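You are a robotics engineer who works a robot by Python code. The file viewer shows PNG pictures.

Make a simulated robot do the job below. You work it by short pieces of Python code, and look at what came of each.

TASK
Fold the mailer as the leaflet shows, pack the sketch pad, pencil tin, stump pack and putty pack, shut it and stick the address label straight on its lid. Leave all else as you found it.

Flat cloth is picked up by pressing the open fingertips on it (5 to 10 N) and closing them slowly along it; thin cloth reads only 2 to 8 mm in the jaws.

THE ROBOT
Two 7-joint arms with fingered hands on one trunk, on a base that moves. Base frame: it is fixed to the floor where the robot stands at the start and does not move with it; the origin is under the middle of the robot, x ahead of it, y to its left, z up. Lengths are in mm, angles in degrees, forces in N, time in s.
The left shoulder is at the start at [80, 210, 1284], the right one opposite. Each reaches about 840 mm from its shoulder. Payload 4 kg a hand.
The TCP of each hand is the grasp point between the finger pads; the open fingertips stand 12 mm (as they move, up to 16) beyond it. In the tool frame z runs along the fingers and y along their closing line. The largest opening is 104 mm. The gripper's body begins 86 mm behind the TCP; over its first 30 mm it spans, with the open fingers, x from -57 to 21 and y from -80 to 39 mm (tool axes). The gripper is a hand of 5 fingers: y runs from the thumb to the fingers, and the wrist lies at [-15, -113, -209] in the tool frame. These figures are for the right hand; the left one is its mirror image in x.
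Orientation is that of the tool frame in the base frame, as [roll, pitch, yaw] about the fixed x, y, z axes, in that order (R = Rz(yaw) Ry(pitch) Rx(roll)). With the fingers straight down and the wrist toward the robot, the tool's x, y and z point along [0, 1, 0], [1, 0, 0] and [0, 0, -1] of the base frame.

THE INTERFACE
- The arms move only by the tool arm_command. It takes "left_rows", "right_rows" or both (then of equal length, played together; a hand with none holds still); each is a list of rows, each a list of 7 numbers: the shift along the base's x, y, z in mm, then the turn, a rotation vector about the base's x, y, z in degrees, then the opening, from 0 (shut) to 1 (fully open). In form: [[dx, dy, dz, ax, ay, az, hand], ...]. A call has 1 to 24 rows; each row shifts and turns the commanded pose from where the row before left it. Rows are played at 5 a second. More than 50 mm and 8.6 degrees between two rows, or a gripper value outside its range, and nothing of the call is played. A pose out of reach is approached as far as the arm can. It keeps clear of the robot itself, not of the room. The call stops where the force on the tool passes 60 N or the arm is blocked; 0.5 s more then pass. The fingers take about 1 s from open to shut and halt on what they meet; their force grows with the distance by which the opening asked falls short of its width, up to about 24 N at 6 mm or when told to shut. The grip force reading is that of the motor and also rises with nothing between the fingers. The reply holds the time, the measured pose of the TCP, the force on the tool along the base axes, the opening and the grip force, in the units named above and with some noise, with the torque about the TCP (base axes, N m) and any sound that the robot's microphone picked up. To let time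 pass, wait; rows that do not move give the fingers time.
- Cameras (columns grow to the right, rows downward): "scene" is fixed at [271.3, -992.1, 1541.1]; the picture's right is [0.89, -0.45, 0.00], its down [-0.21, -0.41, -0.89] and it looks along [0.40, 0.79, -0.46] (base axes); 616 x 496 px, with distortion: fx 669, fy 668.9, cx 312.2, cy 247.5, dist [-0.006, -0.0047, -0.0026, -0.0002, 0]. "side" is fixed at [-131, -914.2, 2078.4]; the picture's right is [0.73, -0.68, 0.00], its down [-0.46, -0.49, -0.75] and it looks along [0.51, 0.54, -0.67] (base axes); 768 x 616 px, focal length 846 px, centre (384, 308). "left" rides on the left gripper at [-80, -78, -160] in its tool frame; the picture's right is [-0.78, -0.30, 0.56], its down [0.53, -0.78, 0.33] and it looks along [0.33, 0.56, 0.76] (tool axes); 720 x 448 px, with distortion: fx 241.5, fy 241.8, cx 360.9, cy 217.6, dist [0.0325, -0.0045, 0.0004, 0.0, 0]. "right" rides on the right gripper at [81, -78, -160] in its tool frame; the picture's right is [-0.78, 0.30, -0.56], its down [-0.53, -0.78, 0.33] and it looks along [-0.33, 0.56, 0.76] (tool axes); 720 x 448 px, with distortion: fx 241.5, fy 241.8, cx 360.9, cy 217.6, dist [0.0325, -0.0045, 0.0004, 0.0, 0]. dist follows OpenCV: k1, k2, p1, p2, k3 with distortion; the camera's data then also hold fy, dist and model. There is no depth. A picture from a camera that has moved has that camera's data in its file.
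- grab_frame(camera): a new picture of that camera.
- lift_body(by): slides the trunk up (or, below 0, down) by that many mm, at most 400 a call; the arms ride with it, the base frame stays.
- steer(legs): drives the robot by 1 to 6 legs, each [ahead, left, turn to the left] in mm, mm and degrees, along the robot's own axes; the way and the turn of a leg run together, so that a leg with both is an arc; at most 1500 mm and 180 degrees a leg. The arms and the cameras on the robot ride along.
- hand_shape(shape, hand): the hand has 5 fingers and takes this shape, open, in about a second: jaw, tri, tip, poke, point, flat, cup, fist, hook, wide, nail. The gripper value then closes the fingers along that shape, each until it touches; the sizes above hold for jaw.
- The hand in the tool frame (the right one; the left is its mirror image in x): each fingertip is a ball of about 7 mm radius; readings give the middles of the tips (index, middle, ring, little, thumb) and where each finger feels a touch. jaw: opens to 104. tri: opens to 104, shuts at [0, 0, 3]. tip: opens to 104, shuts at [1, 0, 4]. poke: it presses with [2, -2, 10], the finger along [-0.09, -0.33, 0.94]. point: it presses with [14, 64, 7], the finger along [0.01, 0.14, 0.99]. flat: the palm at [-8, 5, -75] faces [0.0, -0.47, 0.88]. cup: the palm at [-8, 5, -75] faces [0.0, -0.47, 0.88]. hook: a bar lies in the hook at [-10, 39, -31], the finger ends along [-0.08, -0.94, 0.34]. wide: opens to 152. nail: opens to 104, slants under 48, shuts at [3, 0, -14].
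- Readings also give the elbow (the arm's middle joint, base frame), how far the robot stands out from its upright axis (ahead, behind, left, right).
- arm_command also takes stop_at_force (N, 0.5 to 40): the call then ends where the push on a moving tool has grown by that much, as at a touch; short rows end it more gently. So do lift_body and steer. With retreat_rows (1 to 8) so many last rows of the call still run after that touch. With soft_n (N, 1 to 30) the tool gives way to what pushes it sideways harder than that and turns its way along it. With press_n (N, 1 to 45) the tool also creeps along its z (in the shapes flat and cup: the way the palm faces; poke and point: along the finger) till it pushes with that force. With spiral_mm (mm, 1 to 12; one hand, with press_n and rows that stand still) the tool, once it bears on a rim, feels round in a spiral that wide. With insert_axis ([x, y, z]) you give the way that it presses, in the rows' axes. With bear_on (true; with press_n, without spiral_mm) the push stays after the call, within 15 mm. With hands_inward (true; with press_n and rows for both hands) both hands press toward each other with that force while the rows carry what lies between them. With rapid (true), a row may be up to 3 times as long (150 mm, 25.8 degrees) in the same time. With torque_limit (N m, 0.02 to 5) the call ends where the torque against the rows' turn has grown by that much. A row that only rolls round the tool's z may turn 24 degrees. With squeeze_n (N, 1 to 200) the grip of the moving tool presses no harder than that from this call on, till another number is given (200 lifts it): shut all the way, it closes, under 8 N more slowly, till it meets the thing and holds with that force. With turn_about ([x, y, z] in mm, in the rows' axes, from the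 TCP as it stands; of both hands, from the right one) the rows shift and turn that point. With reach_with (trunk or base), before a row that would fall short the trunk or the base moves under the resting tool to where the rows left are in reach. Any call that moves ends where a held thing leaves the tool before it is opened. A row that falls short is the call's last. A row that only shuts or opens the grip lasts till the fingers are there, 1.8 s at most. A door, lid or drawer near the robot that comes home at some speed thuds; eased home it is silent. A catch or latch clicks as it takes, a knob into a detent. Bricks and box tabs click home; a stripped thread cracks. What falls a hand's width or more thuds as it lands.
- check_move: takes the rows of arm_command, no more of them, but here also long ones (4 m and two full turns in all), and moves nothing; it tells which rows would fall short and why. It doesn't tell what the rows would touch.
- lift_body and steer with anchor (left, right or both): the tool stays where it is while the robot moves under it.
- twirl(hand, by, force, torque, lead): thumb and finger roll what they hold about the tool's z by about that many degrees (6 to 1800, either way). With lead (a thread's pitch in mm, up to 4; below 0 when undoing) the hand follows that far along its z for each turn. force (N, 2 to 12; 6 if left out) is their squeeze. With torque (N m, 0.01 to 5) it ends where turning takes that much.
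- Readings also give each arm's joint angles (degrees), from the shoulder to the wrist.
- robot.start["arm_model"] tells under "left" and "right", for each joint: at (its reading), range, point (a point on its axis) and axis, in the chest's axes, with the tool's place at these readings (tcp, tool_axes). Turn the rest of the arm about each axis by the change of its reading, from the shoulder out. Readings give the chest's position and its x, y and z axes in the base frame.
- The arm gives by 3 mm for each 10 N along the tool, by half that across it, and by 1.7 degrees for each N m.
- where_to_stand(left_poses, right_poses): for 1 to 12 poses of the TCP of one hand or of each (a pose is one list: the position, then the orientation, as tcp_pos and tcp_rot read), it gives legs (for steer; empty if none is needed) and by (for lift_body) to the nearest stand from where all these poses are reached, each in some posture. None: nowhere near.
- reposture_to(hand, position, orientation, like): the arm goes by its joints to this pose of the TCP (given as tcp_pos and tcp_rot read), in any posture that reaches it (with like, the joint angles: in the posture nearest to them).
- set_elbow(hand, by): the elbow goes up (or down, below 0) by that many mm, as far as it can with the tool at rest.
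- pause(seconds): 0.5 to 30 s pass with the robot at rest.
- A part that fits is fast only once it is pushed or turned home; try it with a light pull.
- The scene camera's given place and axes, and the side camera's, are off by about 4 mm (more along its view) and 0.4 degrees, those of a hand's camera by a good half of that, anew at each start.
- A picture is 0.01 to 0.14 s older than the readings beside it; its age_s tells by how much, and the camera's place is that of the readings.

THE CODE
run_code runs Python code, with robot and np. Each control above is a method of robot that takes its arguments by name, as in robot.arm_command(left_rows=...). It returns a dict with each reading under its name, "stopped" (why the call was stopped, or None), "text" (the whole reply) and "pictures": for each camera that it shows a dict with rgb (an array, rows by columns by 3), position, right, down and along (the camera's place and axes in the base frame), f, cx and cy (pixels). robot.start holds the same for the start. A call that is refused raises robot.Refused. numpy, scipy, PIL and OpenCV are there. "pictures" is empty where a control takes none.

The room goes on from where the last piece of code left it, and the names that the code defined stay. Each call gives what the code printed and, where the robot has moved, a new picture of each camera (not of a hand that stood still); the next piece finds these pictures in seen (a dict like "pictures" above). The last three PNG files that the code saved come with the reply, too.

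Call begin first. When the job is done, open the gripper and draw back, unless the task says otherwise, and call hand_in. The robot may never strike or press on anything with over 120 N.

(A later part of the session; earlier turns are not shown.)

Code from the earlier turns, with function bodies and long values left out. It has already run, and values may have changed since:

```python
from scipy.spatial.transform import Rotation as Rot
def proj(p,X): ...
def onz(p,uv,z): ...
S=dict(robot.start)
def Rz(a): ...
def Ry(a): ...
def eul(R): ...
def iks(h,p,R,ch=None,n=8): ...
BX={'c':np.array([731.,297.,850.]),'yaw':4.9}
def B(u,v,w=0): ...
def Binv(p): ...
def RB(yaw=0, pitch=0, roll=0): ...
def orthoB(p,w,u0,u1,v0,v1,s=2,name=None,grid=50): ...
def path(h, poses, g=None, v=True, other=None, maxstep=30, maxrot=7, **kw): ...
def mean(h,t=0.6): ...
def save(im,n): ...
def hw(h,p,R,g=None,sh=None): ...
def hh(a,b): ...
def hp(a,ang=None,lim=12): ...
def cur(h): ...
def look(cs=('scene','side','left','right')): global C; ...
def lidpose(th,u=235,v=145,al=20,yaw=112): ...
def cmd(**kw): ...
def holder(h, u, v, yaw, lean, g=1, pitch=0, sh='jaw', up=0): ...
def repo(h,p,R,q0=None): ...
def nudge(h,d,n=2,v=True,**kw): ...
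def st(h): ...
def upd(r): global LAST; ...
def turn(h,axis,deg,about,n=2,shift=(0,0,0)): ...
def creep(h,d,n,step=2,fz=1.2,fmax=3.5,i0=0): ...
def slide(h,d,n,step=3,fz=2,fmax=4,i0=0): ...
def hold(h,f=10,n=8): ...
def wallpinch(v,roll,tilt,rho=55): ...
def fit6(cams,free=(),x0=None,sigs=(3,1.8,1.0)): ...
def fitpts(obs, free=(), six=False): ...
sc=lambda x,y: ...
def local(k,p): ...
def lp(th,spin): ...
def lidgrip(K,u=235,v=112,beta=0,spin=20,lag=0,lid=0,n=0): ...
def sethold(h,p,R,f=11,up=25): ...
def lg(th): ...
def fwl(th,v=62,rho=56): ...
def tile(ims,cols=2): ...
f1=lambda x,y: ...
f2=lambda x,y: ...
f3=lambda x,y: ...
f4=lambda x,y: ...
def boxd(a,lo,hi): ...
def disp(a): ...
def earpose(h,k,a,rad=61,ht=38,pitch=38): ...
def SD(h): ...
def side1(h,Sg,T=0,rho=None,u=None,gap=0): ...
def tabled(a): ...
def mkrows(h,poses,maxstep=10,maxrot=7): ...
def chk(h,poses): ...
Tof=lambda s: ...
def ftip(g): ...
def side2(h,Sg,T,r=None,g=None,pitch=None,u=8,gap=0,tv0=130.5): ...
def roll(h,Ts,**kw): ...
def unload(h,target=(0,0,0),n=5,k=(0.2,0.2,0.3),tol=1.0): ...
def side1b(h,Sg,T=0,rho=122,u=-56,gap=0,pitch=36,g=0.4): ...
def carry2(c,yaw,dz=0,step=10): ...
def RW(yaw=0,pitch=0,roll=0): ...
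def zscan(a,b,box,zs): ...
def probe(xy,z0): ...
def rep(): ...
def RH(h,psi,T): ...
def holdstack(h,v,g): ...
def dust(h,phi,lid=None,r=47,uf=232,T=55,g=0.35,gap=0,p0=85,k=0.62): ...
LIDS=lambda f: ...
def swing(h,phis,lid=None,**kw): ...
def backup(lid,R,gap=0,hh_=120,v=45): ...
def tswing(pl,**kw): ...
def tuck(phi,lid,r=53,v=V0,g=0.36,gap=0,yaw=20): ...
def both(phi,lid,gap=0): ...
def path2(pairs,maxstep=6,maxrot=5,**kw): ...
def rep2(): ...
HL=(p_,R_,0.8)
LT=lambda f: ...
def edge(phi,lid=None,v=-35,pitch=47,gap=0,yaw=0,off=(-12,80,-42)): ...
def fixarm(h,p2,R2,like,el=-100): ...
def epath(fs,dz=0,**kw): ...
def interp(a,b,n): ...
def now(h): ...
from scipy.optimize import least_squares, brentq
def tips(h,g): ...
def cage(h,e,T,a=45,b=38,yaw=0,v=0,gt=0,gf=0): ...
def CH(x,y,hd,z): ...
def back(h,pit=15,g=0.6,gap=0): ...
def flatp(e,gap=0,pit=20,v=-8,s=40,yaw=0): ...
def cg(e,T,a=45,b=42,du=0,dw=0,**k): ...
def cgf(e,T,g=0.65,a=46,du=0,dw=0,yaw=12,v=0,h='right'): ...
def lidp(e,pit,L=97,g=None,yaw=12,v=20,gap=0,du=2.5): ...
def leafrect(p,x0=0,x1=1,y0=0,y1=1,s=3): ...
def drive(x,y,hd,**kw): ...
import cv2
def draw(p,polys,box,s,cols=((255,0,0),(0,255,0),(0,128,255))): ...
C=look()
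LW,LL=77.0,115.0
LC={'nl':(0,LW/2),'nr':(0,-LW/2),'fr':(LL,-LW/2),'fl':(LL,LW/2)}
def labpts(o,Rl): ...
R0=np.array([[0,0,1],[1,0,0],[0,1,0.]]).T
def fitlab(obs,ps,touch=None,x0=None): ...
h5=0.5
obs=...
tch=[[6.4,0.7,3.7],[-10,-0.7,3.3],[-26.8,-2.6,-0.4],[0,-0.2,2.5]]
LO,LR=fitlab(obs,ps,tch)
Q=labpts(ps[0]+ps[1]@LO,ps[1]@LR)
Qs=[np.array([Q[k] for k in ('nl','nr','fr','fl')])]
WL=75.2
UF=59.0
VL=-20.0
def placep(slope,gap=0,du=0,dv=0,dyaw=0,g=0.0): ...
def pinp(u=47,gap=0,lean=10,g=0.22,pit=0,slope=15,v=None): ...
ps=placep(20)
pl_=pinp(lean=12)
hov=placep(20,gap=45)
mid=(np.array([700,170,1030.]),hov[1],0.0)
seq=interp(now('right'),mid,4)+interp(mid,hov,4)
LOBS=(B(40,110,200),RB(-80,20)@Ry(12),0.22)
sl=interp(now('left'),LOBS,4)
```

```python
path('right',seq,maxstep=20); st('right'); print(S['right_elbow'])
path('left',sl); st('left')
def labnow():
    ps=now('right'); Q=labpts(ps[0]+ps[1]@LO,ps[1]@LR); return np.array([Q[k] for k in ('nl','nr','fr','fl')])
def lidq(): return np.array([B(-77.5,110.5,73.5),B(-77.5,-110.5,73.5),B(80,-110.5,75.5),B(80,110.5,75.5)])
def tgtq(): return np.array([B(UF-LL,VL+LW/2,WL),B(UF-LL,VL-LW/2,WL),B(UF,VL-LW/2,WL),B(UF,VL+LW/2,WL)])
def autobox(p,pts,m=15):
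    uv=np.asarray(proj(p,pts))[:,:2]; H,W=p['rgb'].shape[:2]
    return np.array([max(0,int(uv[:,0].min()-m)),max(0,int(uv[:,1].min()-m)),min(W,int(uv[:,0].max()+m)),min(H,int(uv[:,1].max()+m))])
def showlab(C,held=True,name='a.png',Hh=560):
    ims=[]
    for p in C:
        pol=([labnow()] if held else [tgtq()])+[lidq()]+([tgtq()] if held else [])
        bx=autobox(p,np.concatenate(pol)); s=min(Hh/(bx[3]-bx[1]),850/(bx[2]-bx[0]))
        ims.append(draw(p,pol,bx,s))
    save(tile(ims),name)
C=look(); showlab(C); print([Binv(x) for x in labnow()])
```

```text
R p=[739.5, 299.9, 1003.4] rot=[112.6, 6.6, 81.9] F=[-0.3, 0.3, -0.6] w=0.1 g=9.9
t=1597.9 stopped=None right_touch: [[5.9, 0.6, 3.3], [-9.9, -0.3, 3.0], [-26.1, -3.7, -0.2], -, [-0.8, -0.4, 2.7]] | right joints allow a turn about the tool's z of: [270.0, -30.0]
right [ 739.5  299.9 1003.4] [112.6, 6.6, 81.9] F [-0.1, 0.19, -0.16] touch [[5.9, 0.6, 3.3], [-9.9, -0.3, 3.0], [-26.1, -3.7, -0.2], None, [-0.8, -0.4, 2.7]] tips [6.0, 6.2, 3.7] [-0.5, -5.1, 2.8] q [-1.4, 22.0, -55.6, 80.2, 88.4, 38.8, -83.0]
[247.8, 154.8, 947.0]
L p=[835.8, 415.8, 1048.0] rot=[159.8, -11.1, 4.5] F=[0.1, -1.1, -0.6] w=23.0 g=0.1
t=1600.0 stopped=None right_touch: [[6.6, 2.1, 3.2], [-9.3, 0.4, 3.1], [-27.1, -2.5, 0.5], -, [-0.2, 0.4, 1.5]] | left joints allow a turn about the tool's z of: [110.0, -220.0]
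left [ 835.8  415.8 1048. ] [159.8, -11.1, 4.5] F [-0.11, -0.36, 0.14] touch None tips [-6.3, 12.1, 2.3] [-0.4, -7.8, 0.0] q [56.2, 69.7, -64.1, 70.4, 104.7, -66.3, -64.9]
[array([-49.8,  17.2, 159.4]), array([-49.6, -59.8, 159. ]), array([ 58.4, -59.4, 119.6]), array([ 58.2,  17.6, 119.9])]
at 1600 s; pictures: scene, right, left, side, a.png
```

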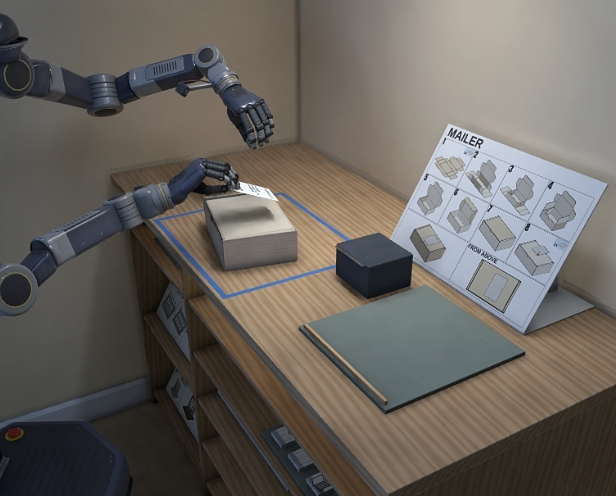

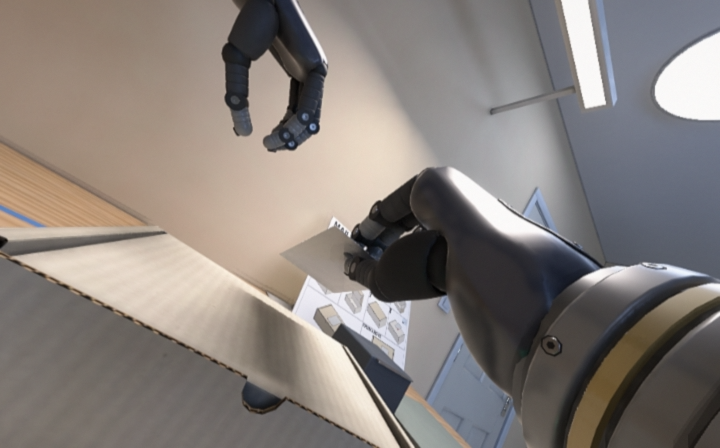

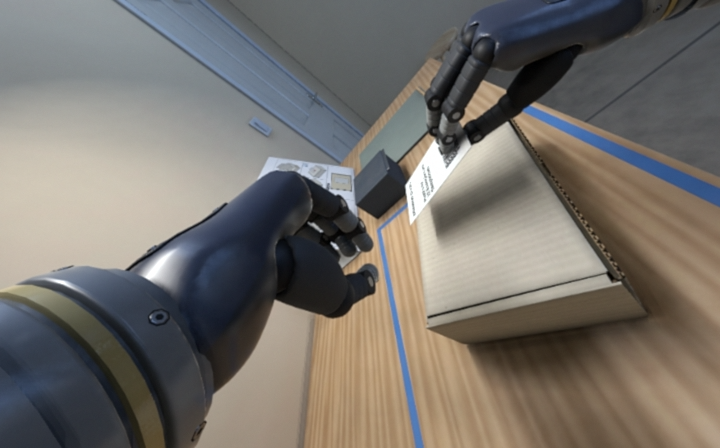

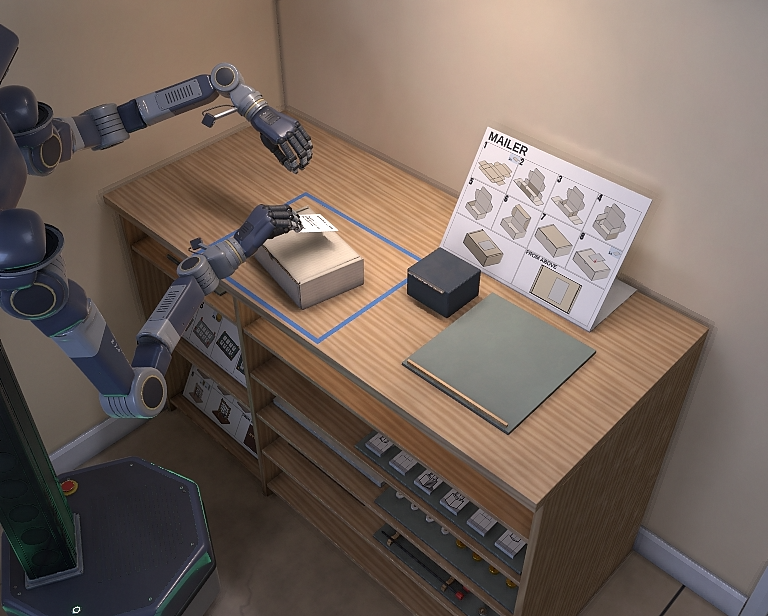

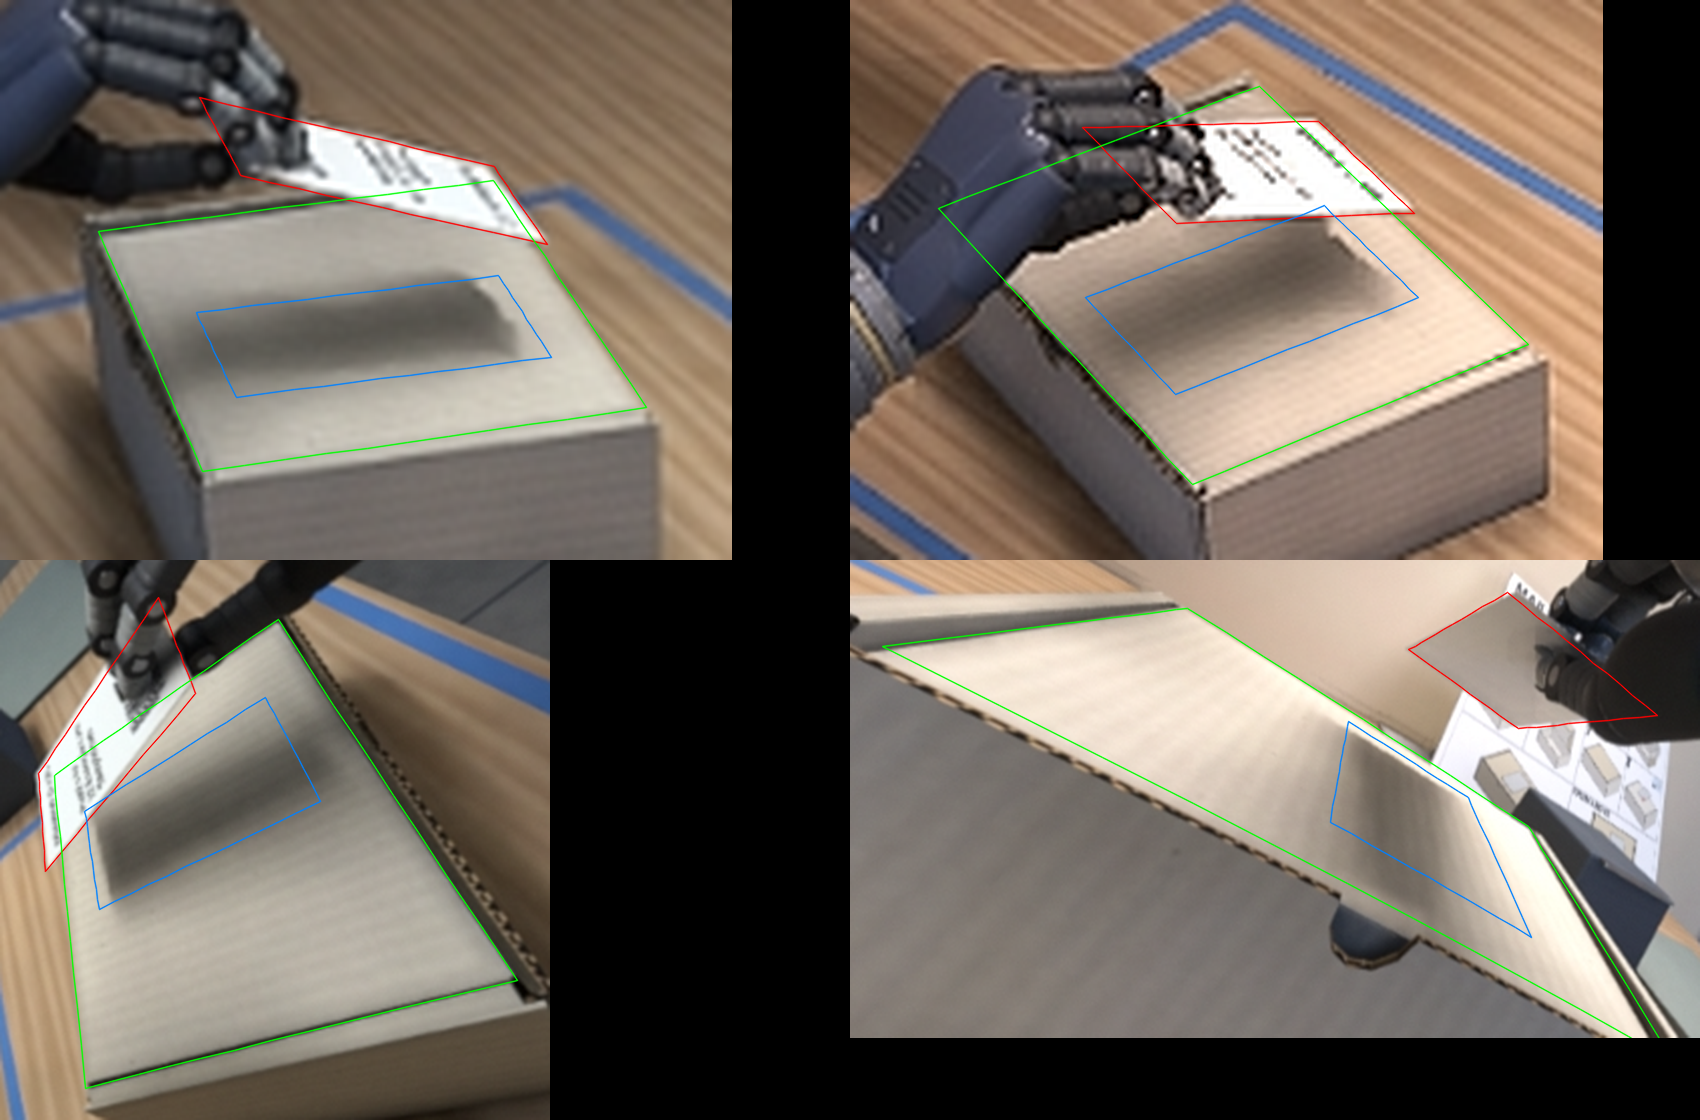

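```python
WL=74.8
path('right',[placep(21,gap=20),placep(21,gap=5)],maxstep=5); st('right')
p1=pinp(gap=45,lean=12,slope=20)
print(hh(hw('left',*p1,'jaw'),cur('right')))
path('left',interp(now('left'),p1,3),maxstep=15); mean('left'); st('left'); print(S['left_fingertips'])
C=look(); showlab(C); print([Binv(x) for x in labnow()])
save(tile([orthoB(C[2],80,-100,110,-140,140,s=3),orthoB(C[1],80,-100,110,-140,140,s=3)]),'b.png')
```

```text
R p=[742.1, 301.7, 965.3] rot=[113.2, 6.9, 82.1] F=[0.3, -0.7, -0.1] w=0.1 g=9.8
t=1602.0 stopped=None right_touch: [[7.6, 2.7, 2.6], [-10.4, 0.4, 2.4], [-27.7, -1.7, -0.8], -, [0.3, 0.0, 2.1]] | right joints allow a turn about the tool's z of: [270.0, -30.0]
right [742.1 301.7 965.3] [113.2, 6.9, 82.1] F [-0.1, 0.19, -0.16] touch [[7.6, 2.7, 2.6], [-10.4, 0.4, 2.4], [-27.7, -1.7, -0.8], None, [0.3, 0.0, 2.1]] tips [6.8, 6.4, 2.6] [-0.5, -5.1, 2.8] q [-1.1, 22.3, -58.8, 73.5, 82.7, 41.8, -74.1]
(57.5, 'index', 'middle')
L p=[819.0, 283.6, 986.2] rot=[179.9, -11.9, -10.0] F=[0.3, 0.5, -0.6] w=22.9 g=0.1
t=1605.3 stopped=None right_touch: [[6.2, 1.0, 2.3], [-9.5, -0.7, 3.1], [-27.2, -1.1, -0.2], -, [0.5, -0.1, 3.4]] | left joints allow a turn about the tool's z of: [50.0, -190.0]
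left [819.1 283.7 986.2] [179.9, -11.9, -10.0] F [-0.19, 0.35, 0.08] touch None tips [-6.4, 18.0, 3.7] [0.3, -19.0, 2.9] q [29.9, 77.1, -74.0, 56.4, 94.4, -64.9, -59.9]
[[-6.4, 18.0, 3.7], [9.9, 19.5, 3.6], [27.4, 19.2, -0.1], [42.6, 20.0, -12.0], [0.3, -19.0, 2.9]]
[array([-47.3,  19.5, 121.4]), array([-47.4, -57.5, 121.6]), array([ 60.2, -57.7,  81. ]), array([60.3, 19.3, 80.8])]
at 1606 s; pictures: scene, right, left, side, a.png, b.png
```

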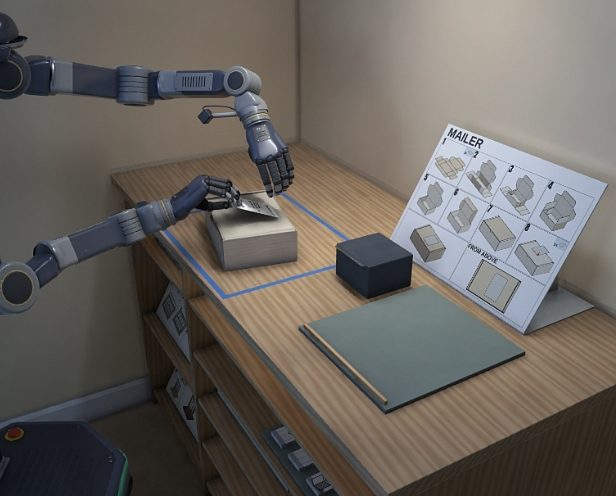

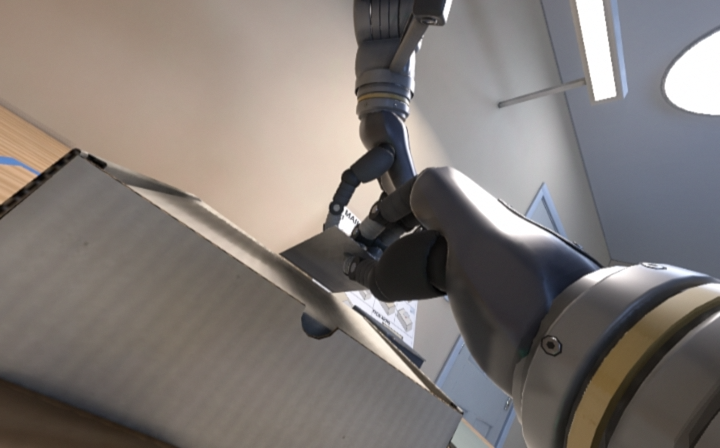

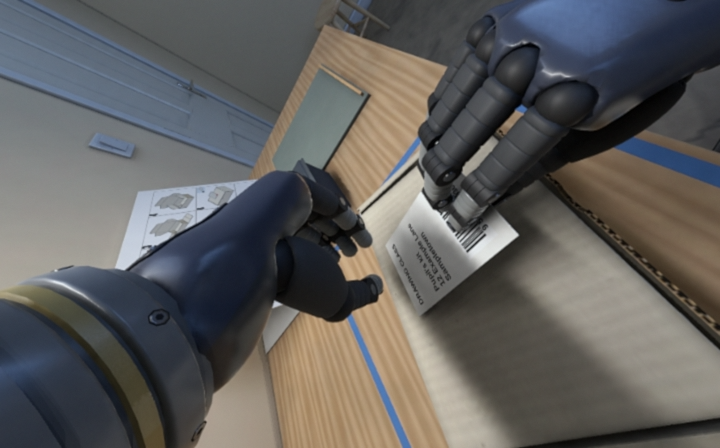

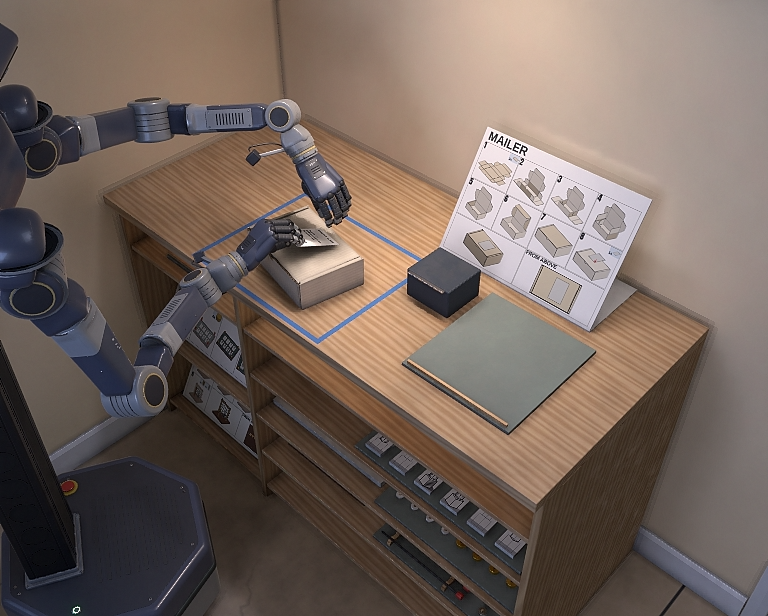

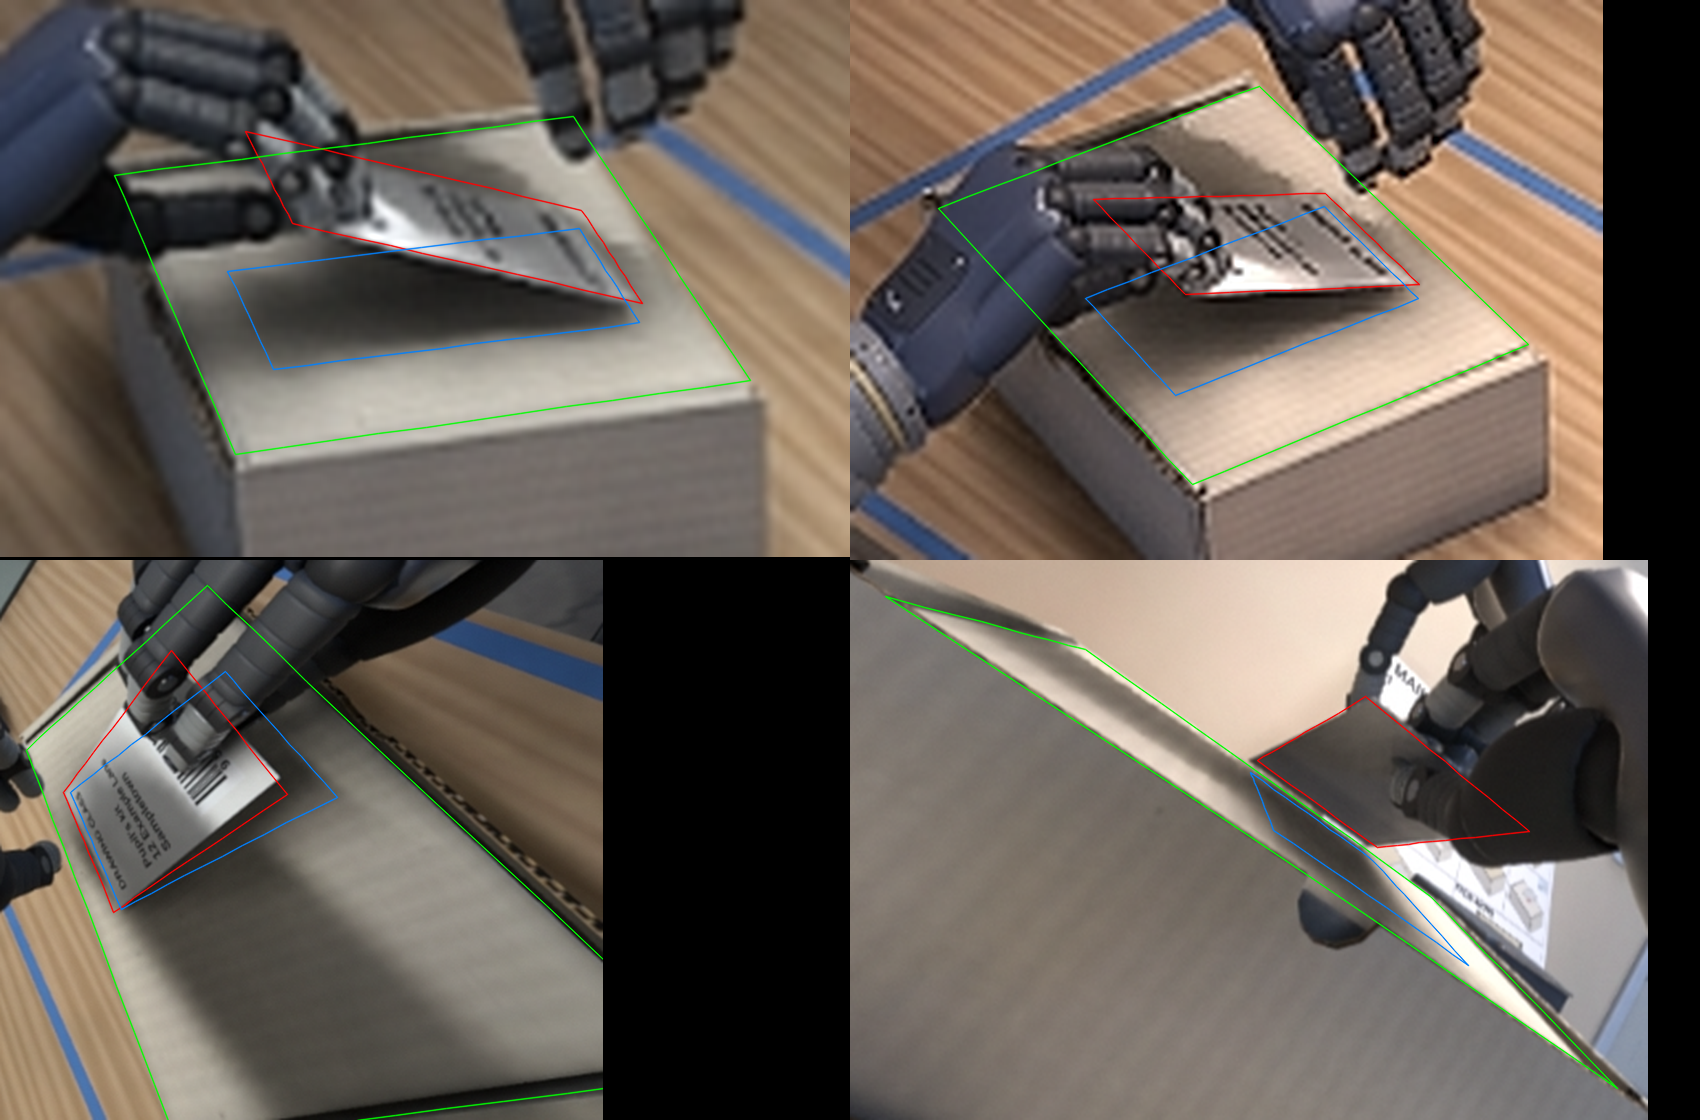

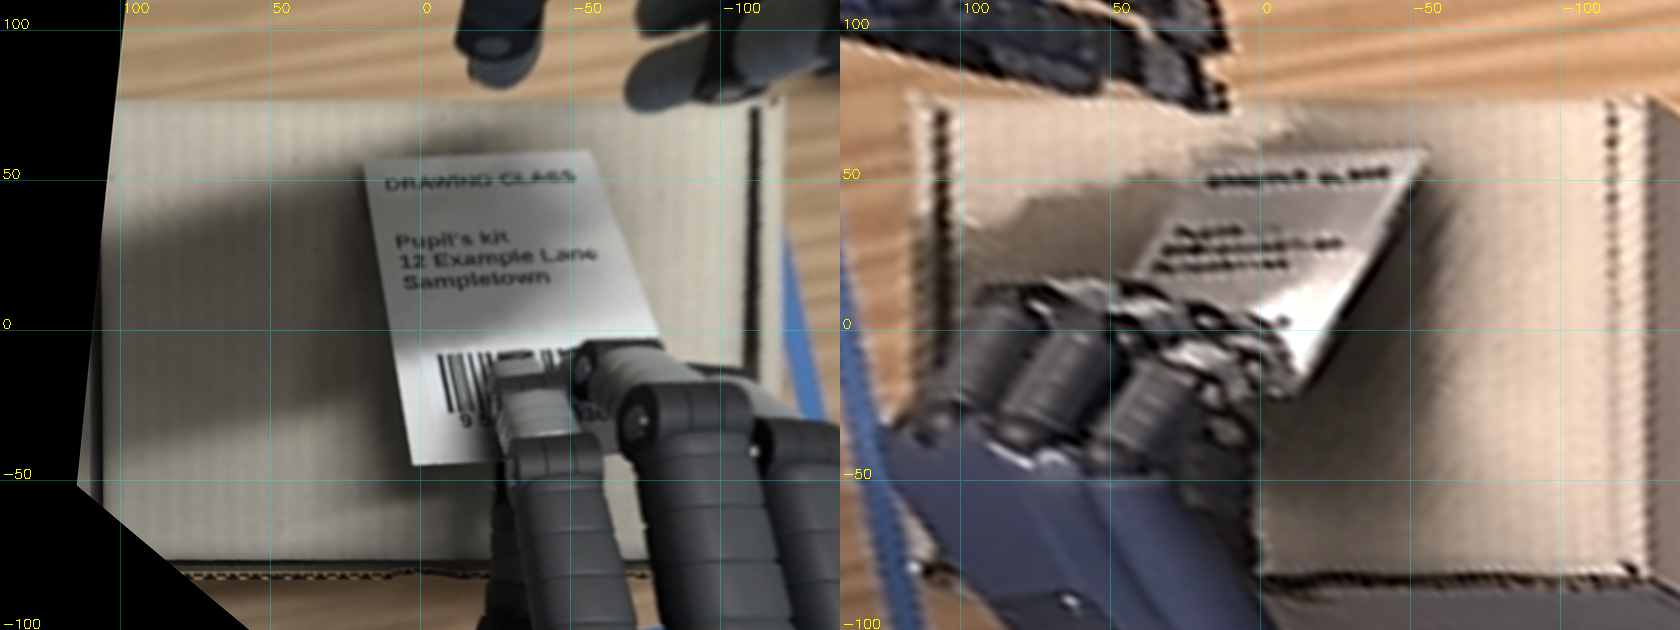

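```python
def zoom(p,c,r=14,s=14):
    x0,y0=int(c[0]-r),int(c[1]-r)
    im=cv2.resize(p['rgb'][y0:y0+2*r,x0:x0+2*r],None,fx=s,fy=s,interpolation=cv2.INTER_CUBIC)
    im=np.clip((im.astype(float)-im.min())/(im.max()-im.min())*255,0,255).astype(np.uint8)
    for k in range(2*r):
        if (x0+k)%5==0: cv2.line(im,(int((k+.5)*s),0),(int((k+.5)*s),8),(255,255,0),1); cv2.putText(im,str(x0+k),(int((k+.5)*s)-14,22),0,0.4,(255,255,0),1)
        if (y0+k)%5==0: cv2.line(im,(0,int((k+.5)*s)),(8,int((k+.5)*s)),(255,255,0),1); cv2.putText(im,str(y0+k),(10,int((k+.5)*s)+4),0,0.4,(255,255,0),1)
    return im
def edgepts(p,A,Bq,t0=0.1,t1=0.9,n=16,rng=5):
    g=cv2.GaussianBlur(p['rgb'].astype(np.float32).mean(2),(0,0),0.7); out=[]
    for t in np.linspace(t0,t1,n):
        uv=np.asarray(proj(p,np.array([A+(Bq-A)*t,A+(Bq-A)*(t+0.01)])))[:,:2]; d=uv[1]-uv[0]; d/=np.linalg.norm(d); nn=np.array([-d[1],d[0]])
        ss=np.arange(-rng,rng+.01,0.1); P_=(uv[0]+ss[:,None]*nn)
        pr_=sum(cv2.remap(g,(P_[:,0]+k*d[0]).astype(np.float32)[None],(P_[:,1]+k*d[1]).astype(np.float32)[None],cv2.INTER_CUBIC)[0] for k in (-1,0,1))/3
        gr=np.abs(pr_[6:]-pr_[:-6]); i=gr.argmax(); out.append((*P_[i+3],gr[i]))
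    return np.array(out)
print(np.round(proj(C[2],labnow()),1).tolist(),np.round(proj(C[3],labnow()),1).tolist())
save(tile([zoom(C[2],(420,316)),zoom(C[2],(385,246)),zoom(C[2],(519,235)),zoom(C[3],(281,254)),zoom(C[3],(333,226)),zoom(C[3],(334,293))],3),'a.png')
```

```text
[[523.0, 244.7], [450.6, 155.2], [383.7, 243.8], [415.0, 318.0]] [[331.1, 224.4], [405.7, 285.5], [336.4, 292.6], [282.0, 253.4]]
at 1606 s; pictures: a.png
```

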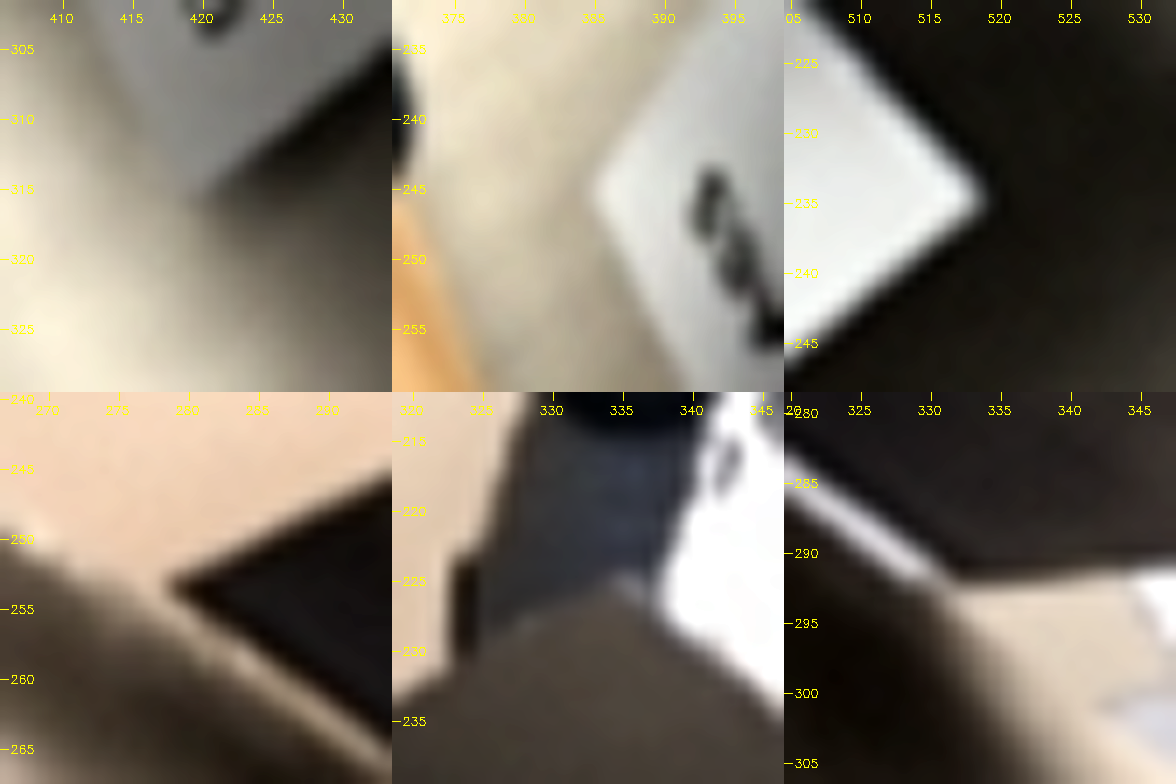

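```python
obs=[(C[2],'fl',np.array([419.7,316.2]),1),(C[2],'fr',np.array([384.7,245.2]),1),(C[2],'nl',np.array([519.4,235.0]),1),
     (C[3],'fl',np.array([278.0,253.3]),1),(C[3],'nl',np.array([334.5,225.0]),1),(C[3],'fr',np.array([332.0,292.3]),1)]
tch=[[6.7,1.5,2.5],[-10,0,2.8],[-27.4,-1.5,-0.5],[0.3,0,2.7]]
LO,LR=fitlab(obs,now('right'),tch); print([Binv(x) for x in labnow()])
def lidedges(p):
    q=lidq(); res={}
    for name,(A,Bq,w,t0,t1) in {'back':(q[3],q[2],75.3,0.1,0.75),'front':(B(-76.5,110,71),B(-76.5,-110,71),71,0.15,0.38),'left':(B(-77,110,71),B(80,110,75),73,0.15,0.7)}.items():
        E=edgepts(p,A,Bq,t0,t1,rng=3.5); X=np.array([Binv(onz(p,e[:2],850+w)) for e in E if e[2]>8])
        if len(X)<5: continue
        if name=='left': k=np.polyfit(X[:,0],X[:,1],1); res[name]=(round(float(np.degrees(k[0])),2),round(float(k[1]),1),len(X))
        else: k=np.polyfit(X[:,1],X[:,0],1); res[name]=(round(float(-np.degrees(k[0])),2),round(float(k[1]),1),len(X))
    return res
print(lidedges(C[2]))
showlab(C)
```

```text
[ -4.9   0.3 -16.8  -0.7   3.9   5.6] [ 0.3  2.2  0.3  0.9  0.7  1.9  1.3  1.3  2.5  1.5  1.8  0.9 -0.1  0.1
  0.3 -0.9]
[array([-48.8,  15.6, 122.6]), array([-44.7, -61.3, 123. ]), array([ 61.3, -55.9,  78.8]), array([57.2, 21. , 78.4])]
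{'front': (0.0, -77.1, 16), 'left': (-5.83, 111.7, 5)}
at 1606 s; pictures: a.png
```

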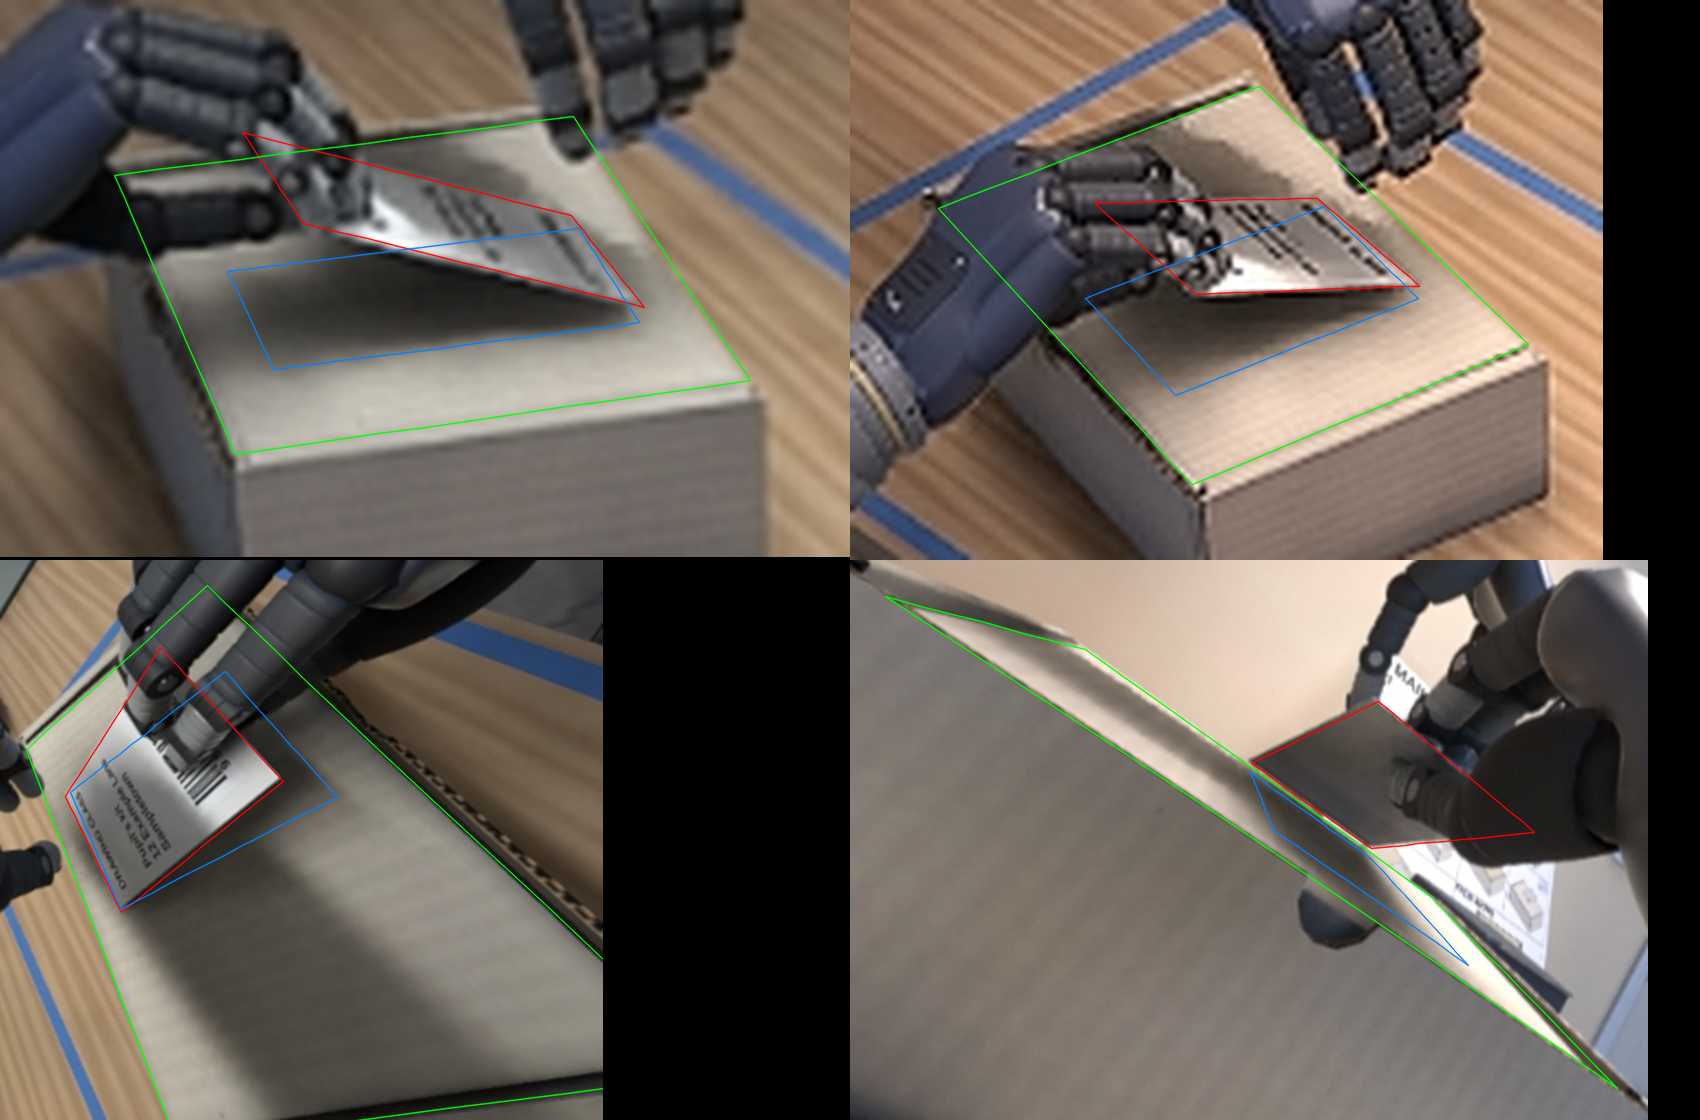

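```python
def refit(C,tch=None):
    global LO,LR
    q=labnow(); ps=now('right'); data=[]
    # edges: 0 near, 1 right, 2 far, 3 left
    spec=[(C[2],3,0.08,0.92),(C[2],2,0.1,0.9),(C[2],0,0.03,0.22),(C[2],1,0.55,0.92),(C[3],3,0.08,0.6),(C[3],1,0.72,0.95)]
    for p,i,t0,t1 in spec:
        E=edgepts(p,q[i],q[(i+1)%4],t0,t1,n=10,rng=4.0)
        data.append((p,i,E[E[:,2]>6]))
    def f(x):
        o=x[:3]; Rl=Rot.from_rotvec(np.radians(x[3:])).as_matrix()@R0
        Q=labpts(ps[0]+ps[1]@o,ps[1]@Rl); Q=np.array([Q[k] for k in ('nl','nr','fr','fl')]); r=[]
        for p,i,E in data:
            n=np.cross(Q[i]-p['position'],Q[(i+1)%4]-p['position']); n/=np.linalg.norm(n)
            for e in E:
                d=onz(p,e[:2],p['position'][2]-100)-p['position']; r.append(241*(d@n)/np.linalg.norm(d))
        for t in ([[6.7,1,2.8],[-10,-0.3,2.8],[-27,-2,-0.5],[0.2,0,2.7]] if tch is None else tch): r.append(1.5*((np.array(t)-o)@Rl[:,2]))
        return r
    s=least_squares(f,np.r_[LO,np.degrees(Rot.from_matrix(LR@R0.T).as_rotvec())],loss='soft_l1',f_scale=0.7)
    LO=s.x[:3]; LR=Rot.from_rotvec(np.radians(s.x[3:])).as_matrix()@R0
    Qb=np.array([Binv(x) for x in labnow()])
    print(np.round(s.x,1),'rms',np.round(np.sqrt(np.mean(s.fun**2)),2),[len(d[2]) for d in data],Qb.tolist(),'yaw',np.round(np.degrees(np.arctan2(Qb[2,0]-Qb[3,0],Qb[3,1]-Qb[2,1])),2))
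refit(C)
path('right',[placep(21,gap=5)],maxstep=2,maxrot=1.2); st('right')
C=look(); refit(C); showlab(C)
save(orthoB(C[2],78,-100,110,-140,140,s=4),'b.png')
```

```text
[ -5.6   0.9 -18.1  -1.3   4.1   8. ] rms 0.78 [10, 8, 10, 3, 10, 10] [[-49.3, 15.0, 125.3], [-46.1, -61.9, 122.5], [60.5, -56.0, 79.7], [57.3, 20.9, 82.5]] yaw 2.38
R p=[741.2, 303.4, 961.6] rot=[112.8, 9.0, 79.3] F=[-1.4, -0.5, 0.4] w=0.1 g=10.3
t=1606.9 stopped=None right_touch: [[7.0, 2.2, 3.1], [-10.2, 0.1, 3.1], [-26.5, -2.5, -0.2], -, [0.3, 0.0, 2.4]] | right joints allow a turn about the tool's z of: [260.0, -30.0]
right [741.2 303.4 961.6] [112.8, 9.0, 79.3] F [-0.04, 0.04, -0.42] touch [[7.0, 2.2, 3.1], [-10.2, 0.1, 3.1], [-26.5, -2.5, -0.2], None, [0.3, 0.0, 2.4]] tips [6.8, 6.4, 2.6] [-0.5, -5.1, 2.8] q [-4.6, 23.0, -57.7, 71.4, 83.5, 46.1, -76.8]
[ -5.6   0.9 -17.5  -2.1   3.8   7.8] rms 1.08 [10, 9, 10, 7, 10, 10] [[-48.4, 18.1, 119.8], [-48.9, -58.9, 120.2], [58.6, -59.8, 79.4], [59.1, 17.2, 79.0]] yaw -0.37
at 1607 s; pictures: scene, right, side, a.png, b.png
```

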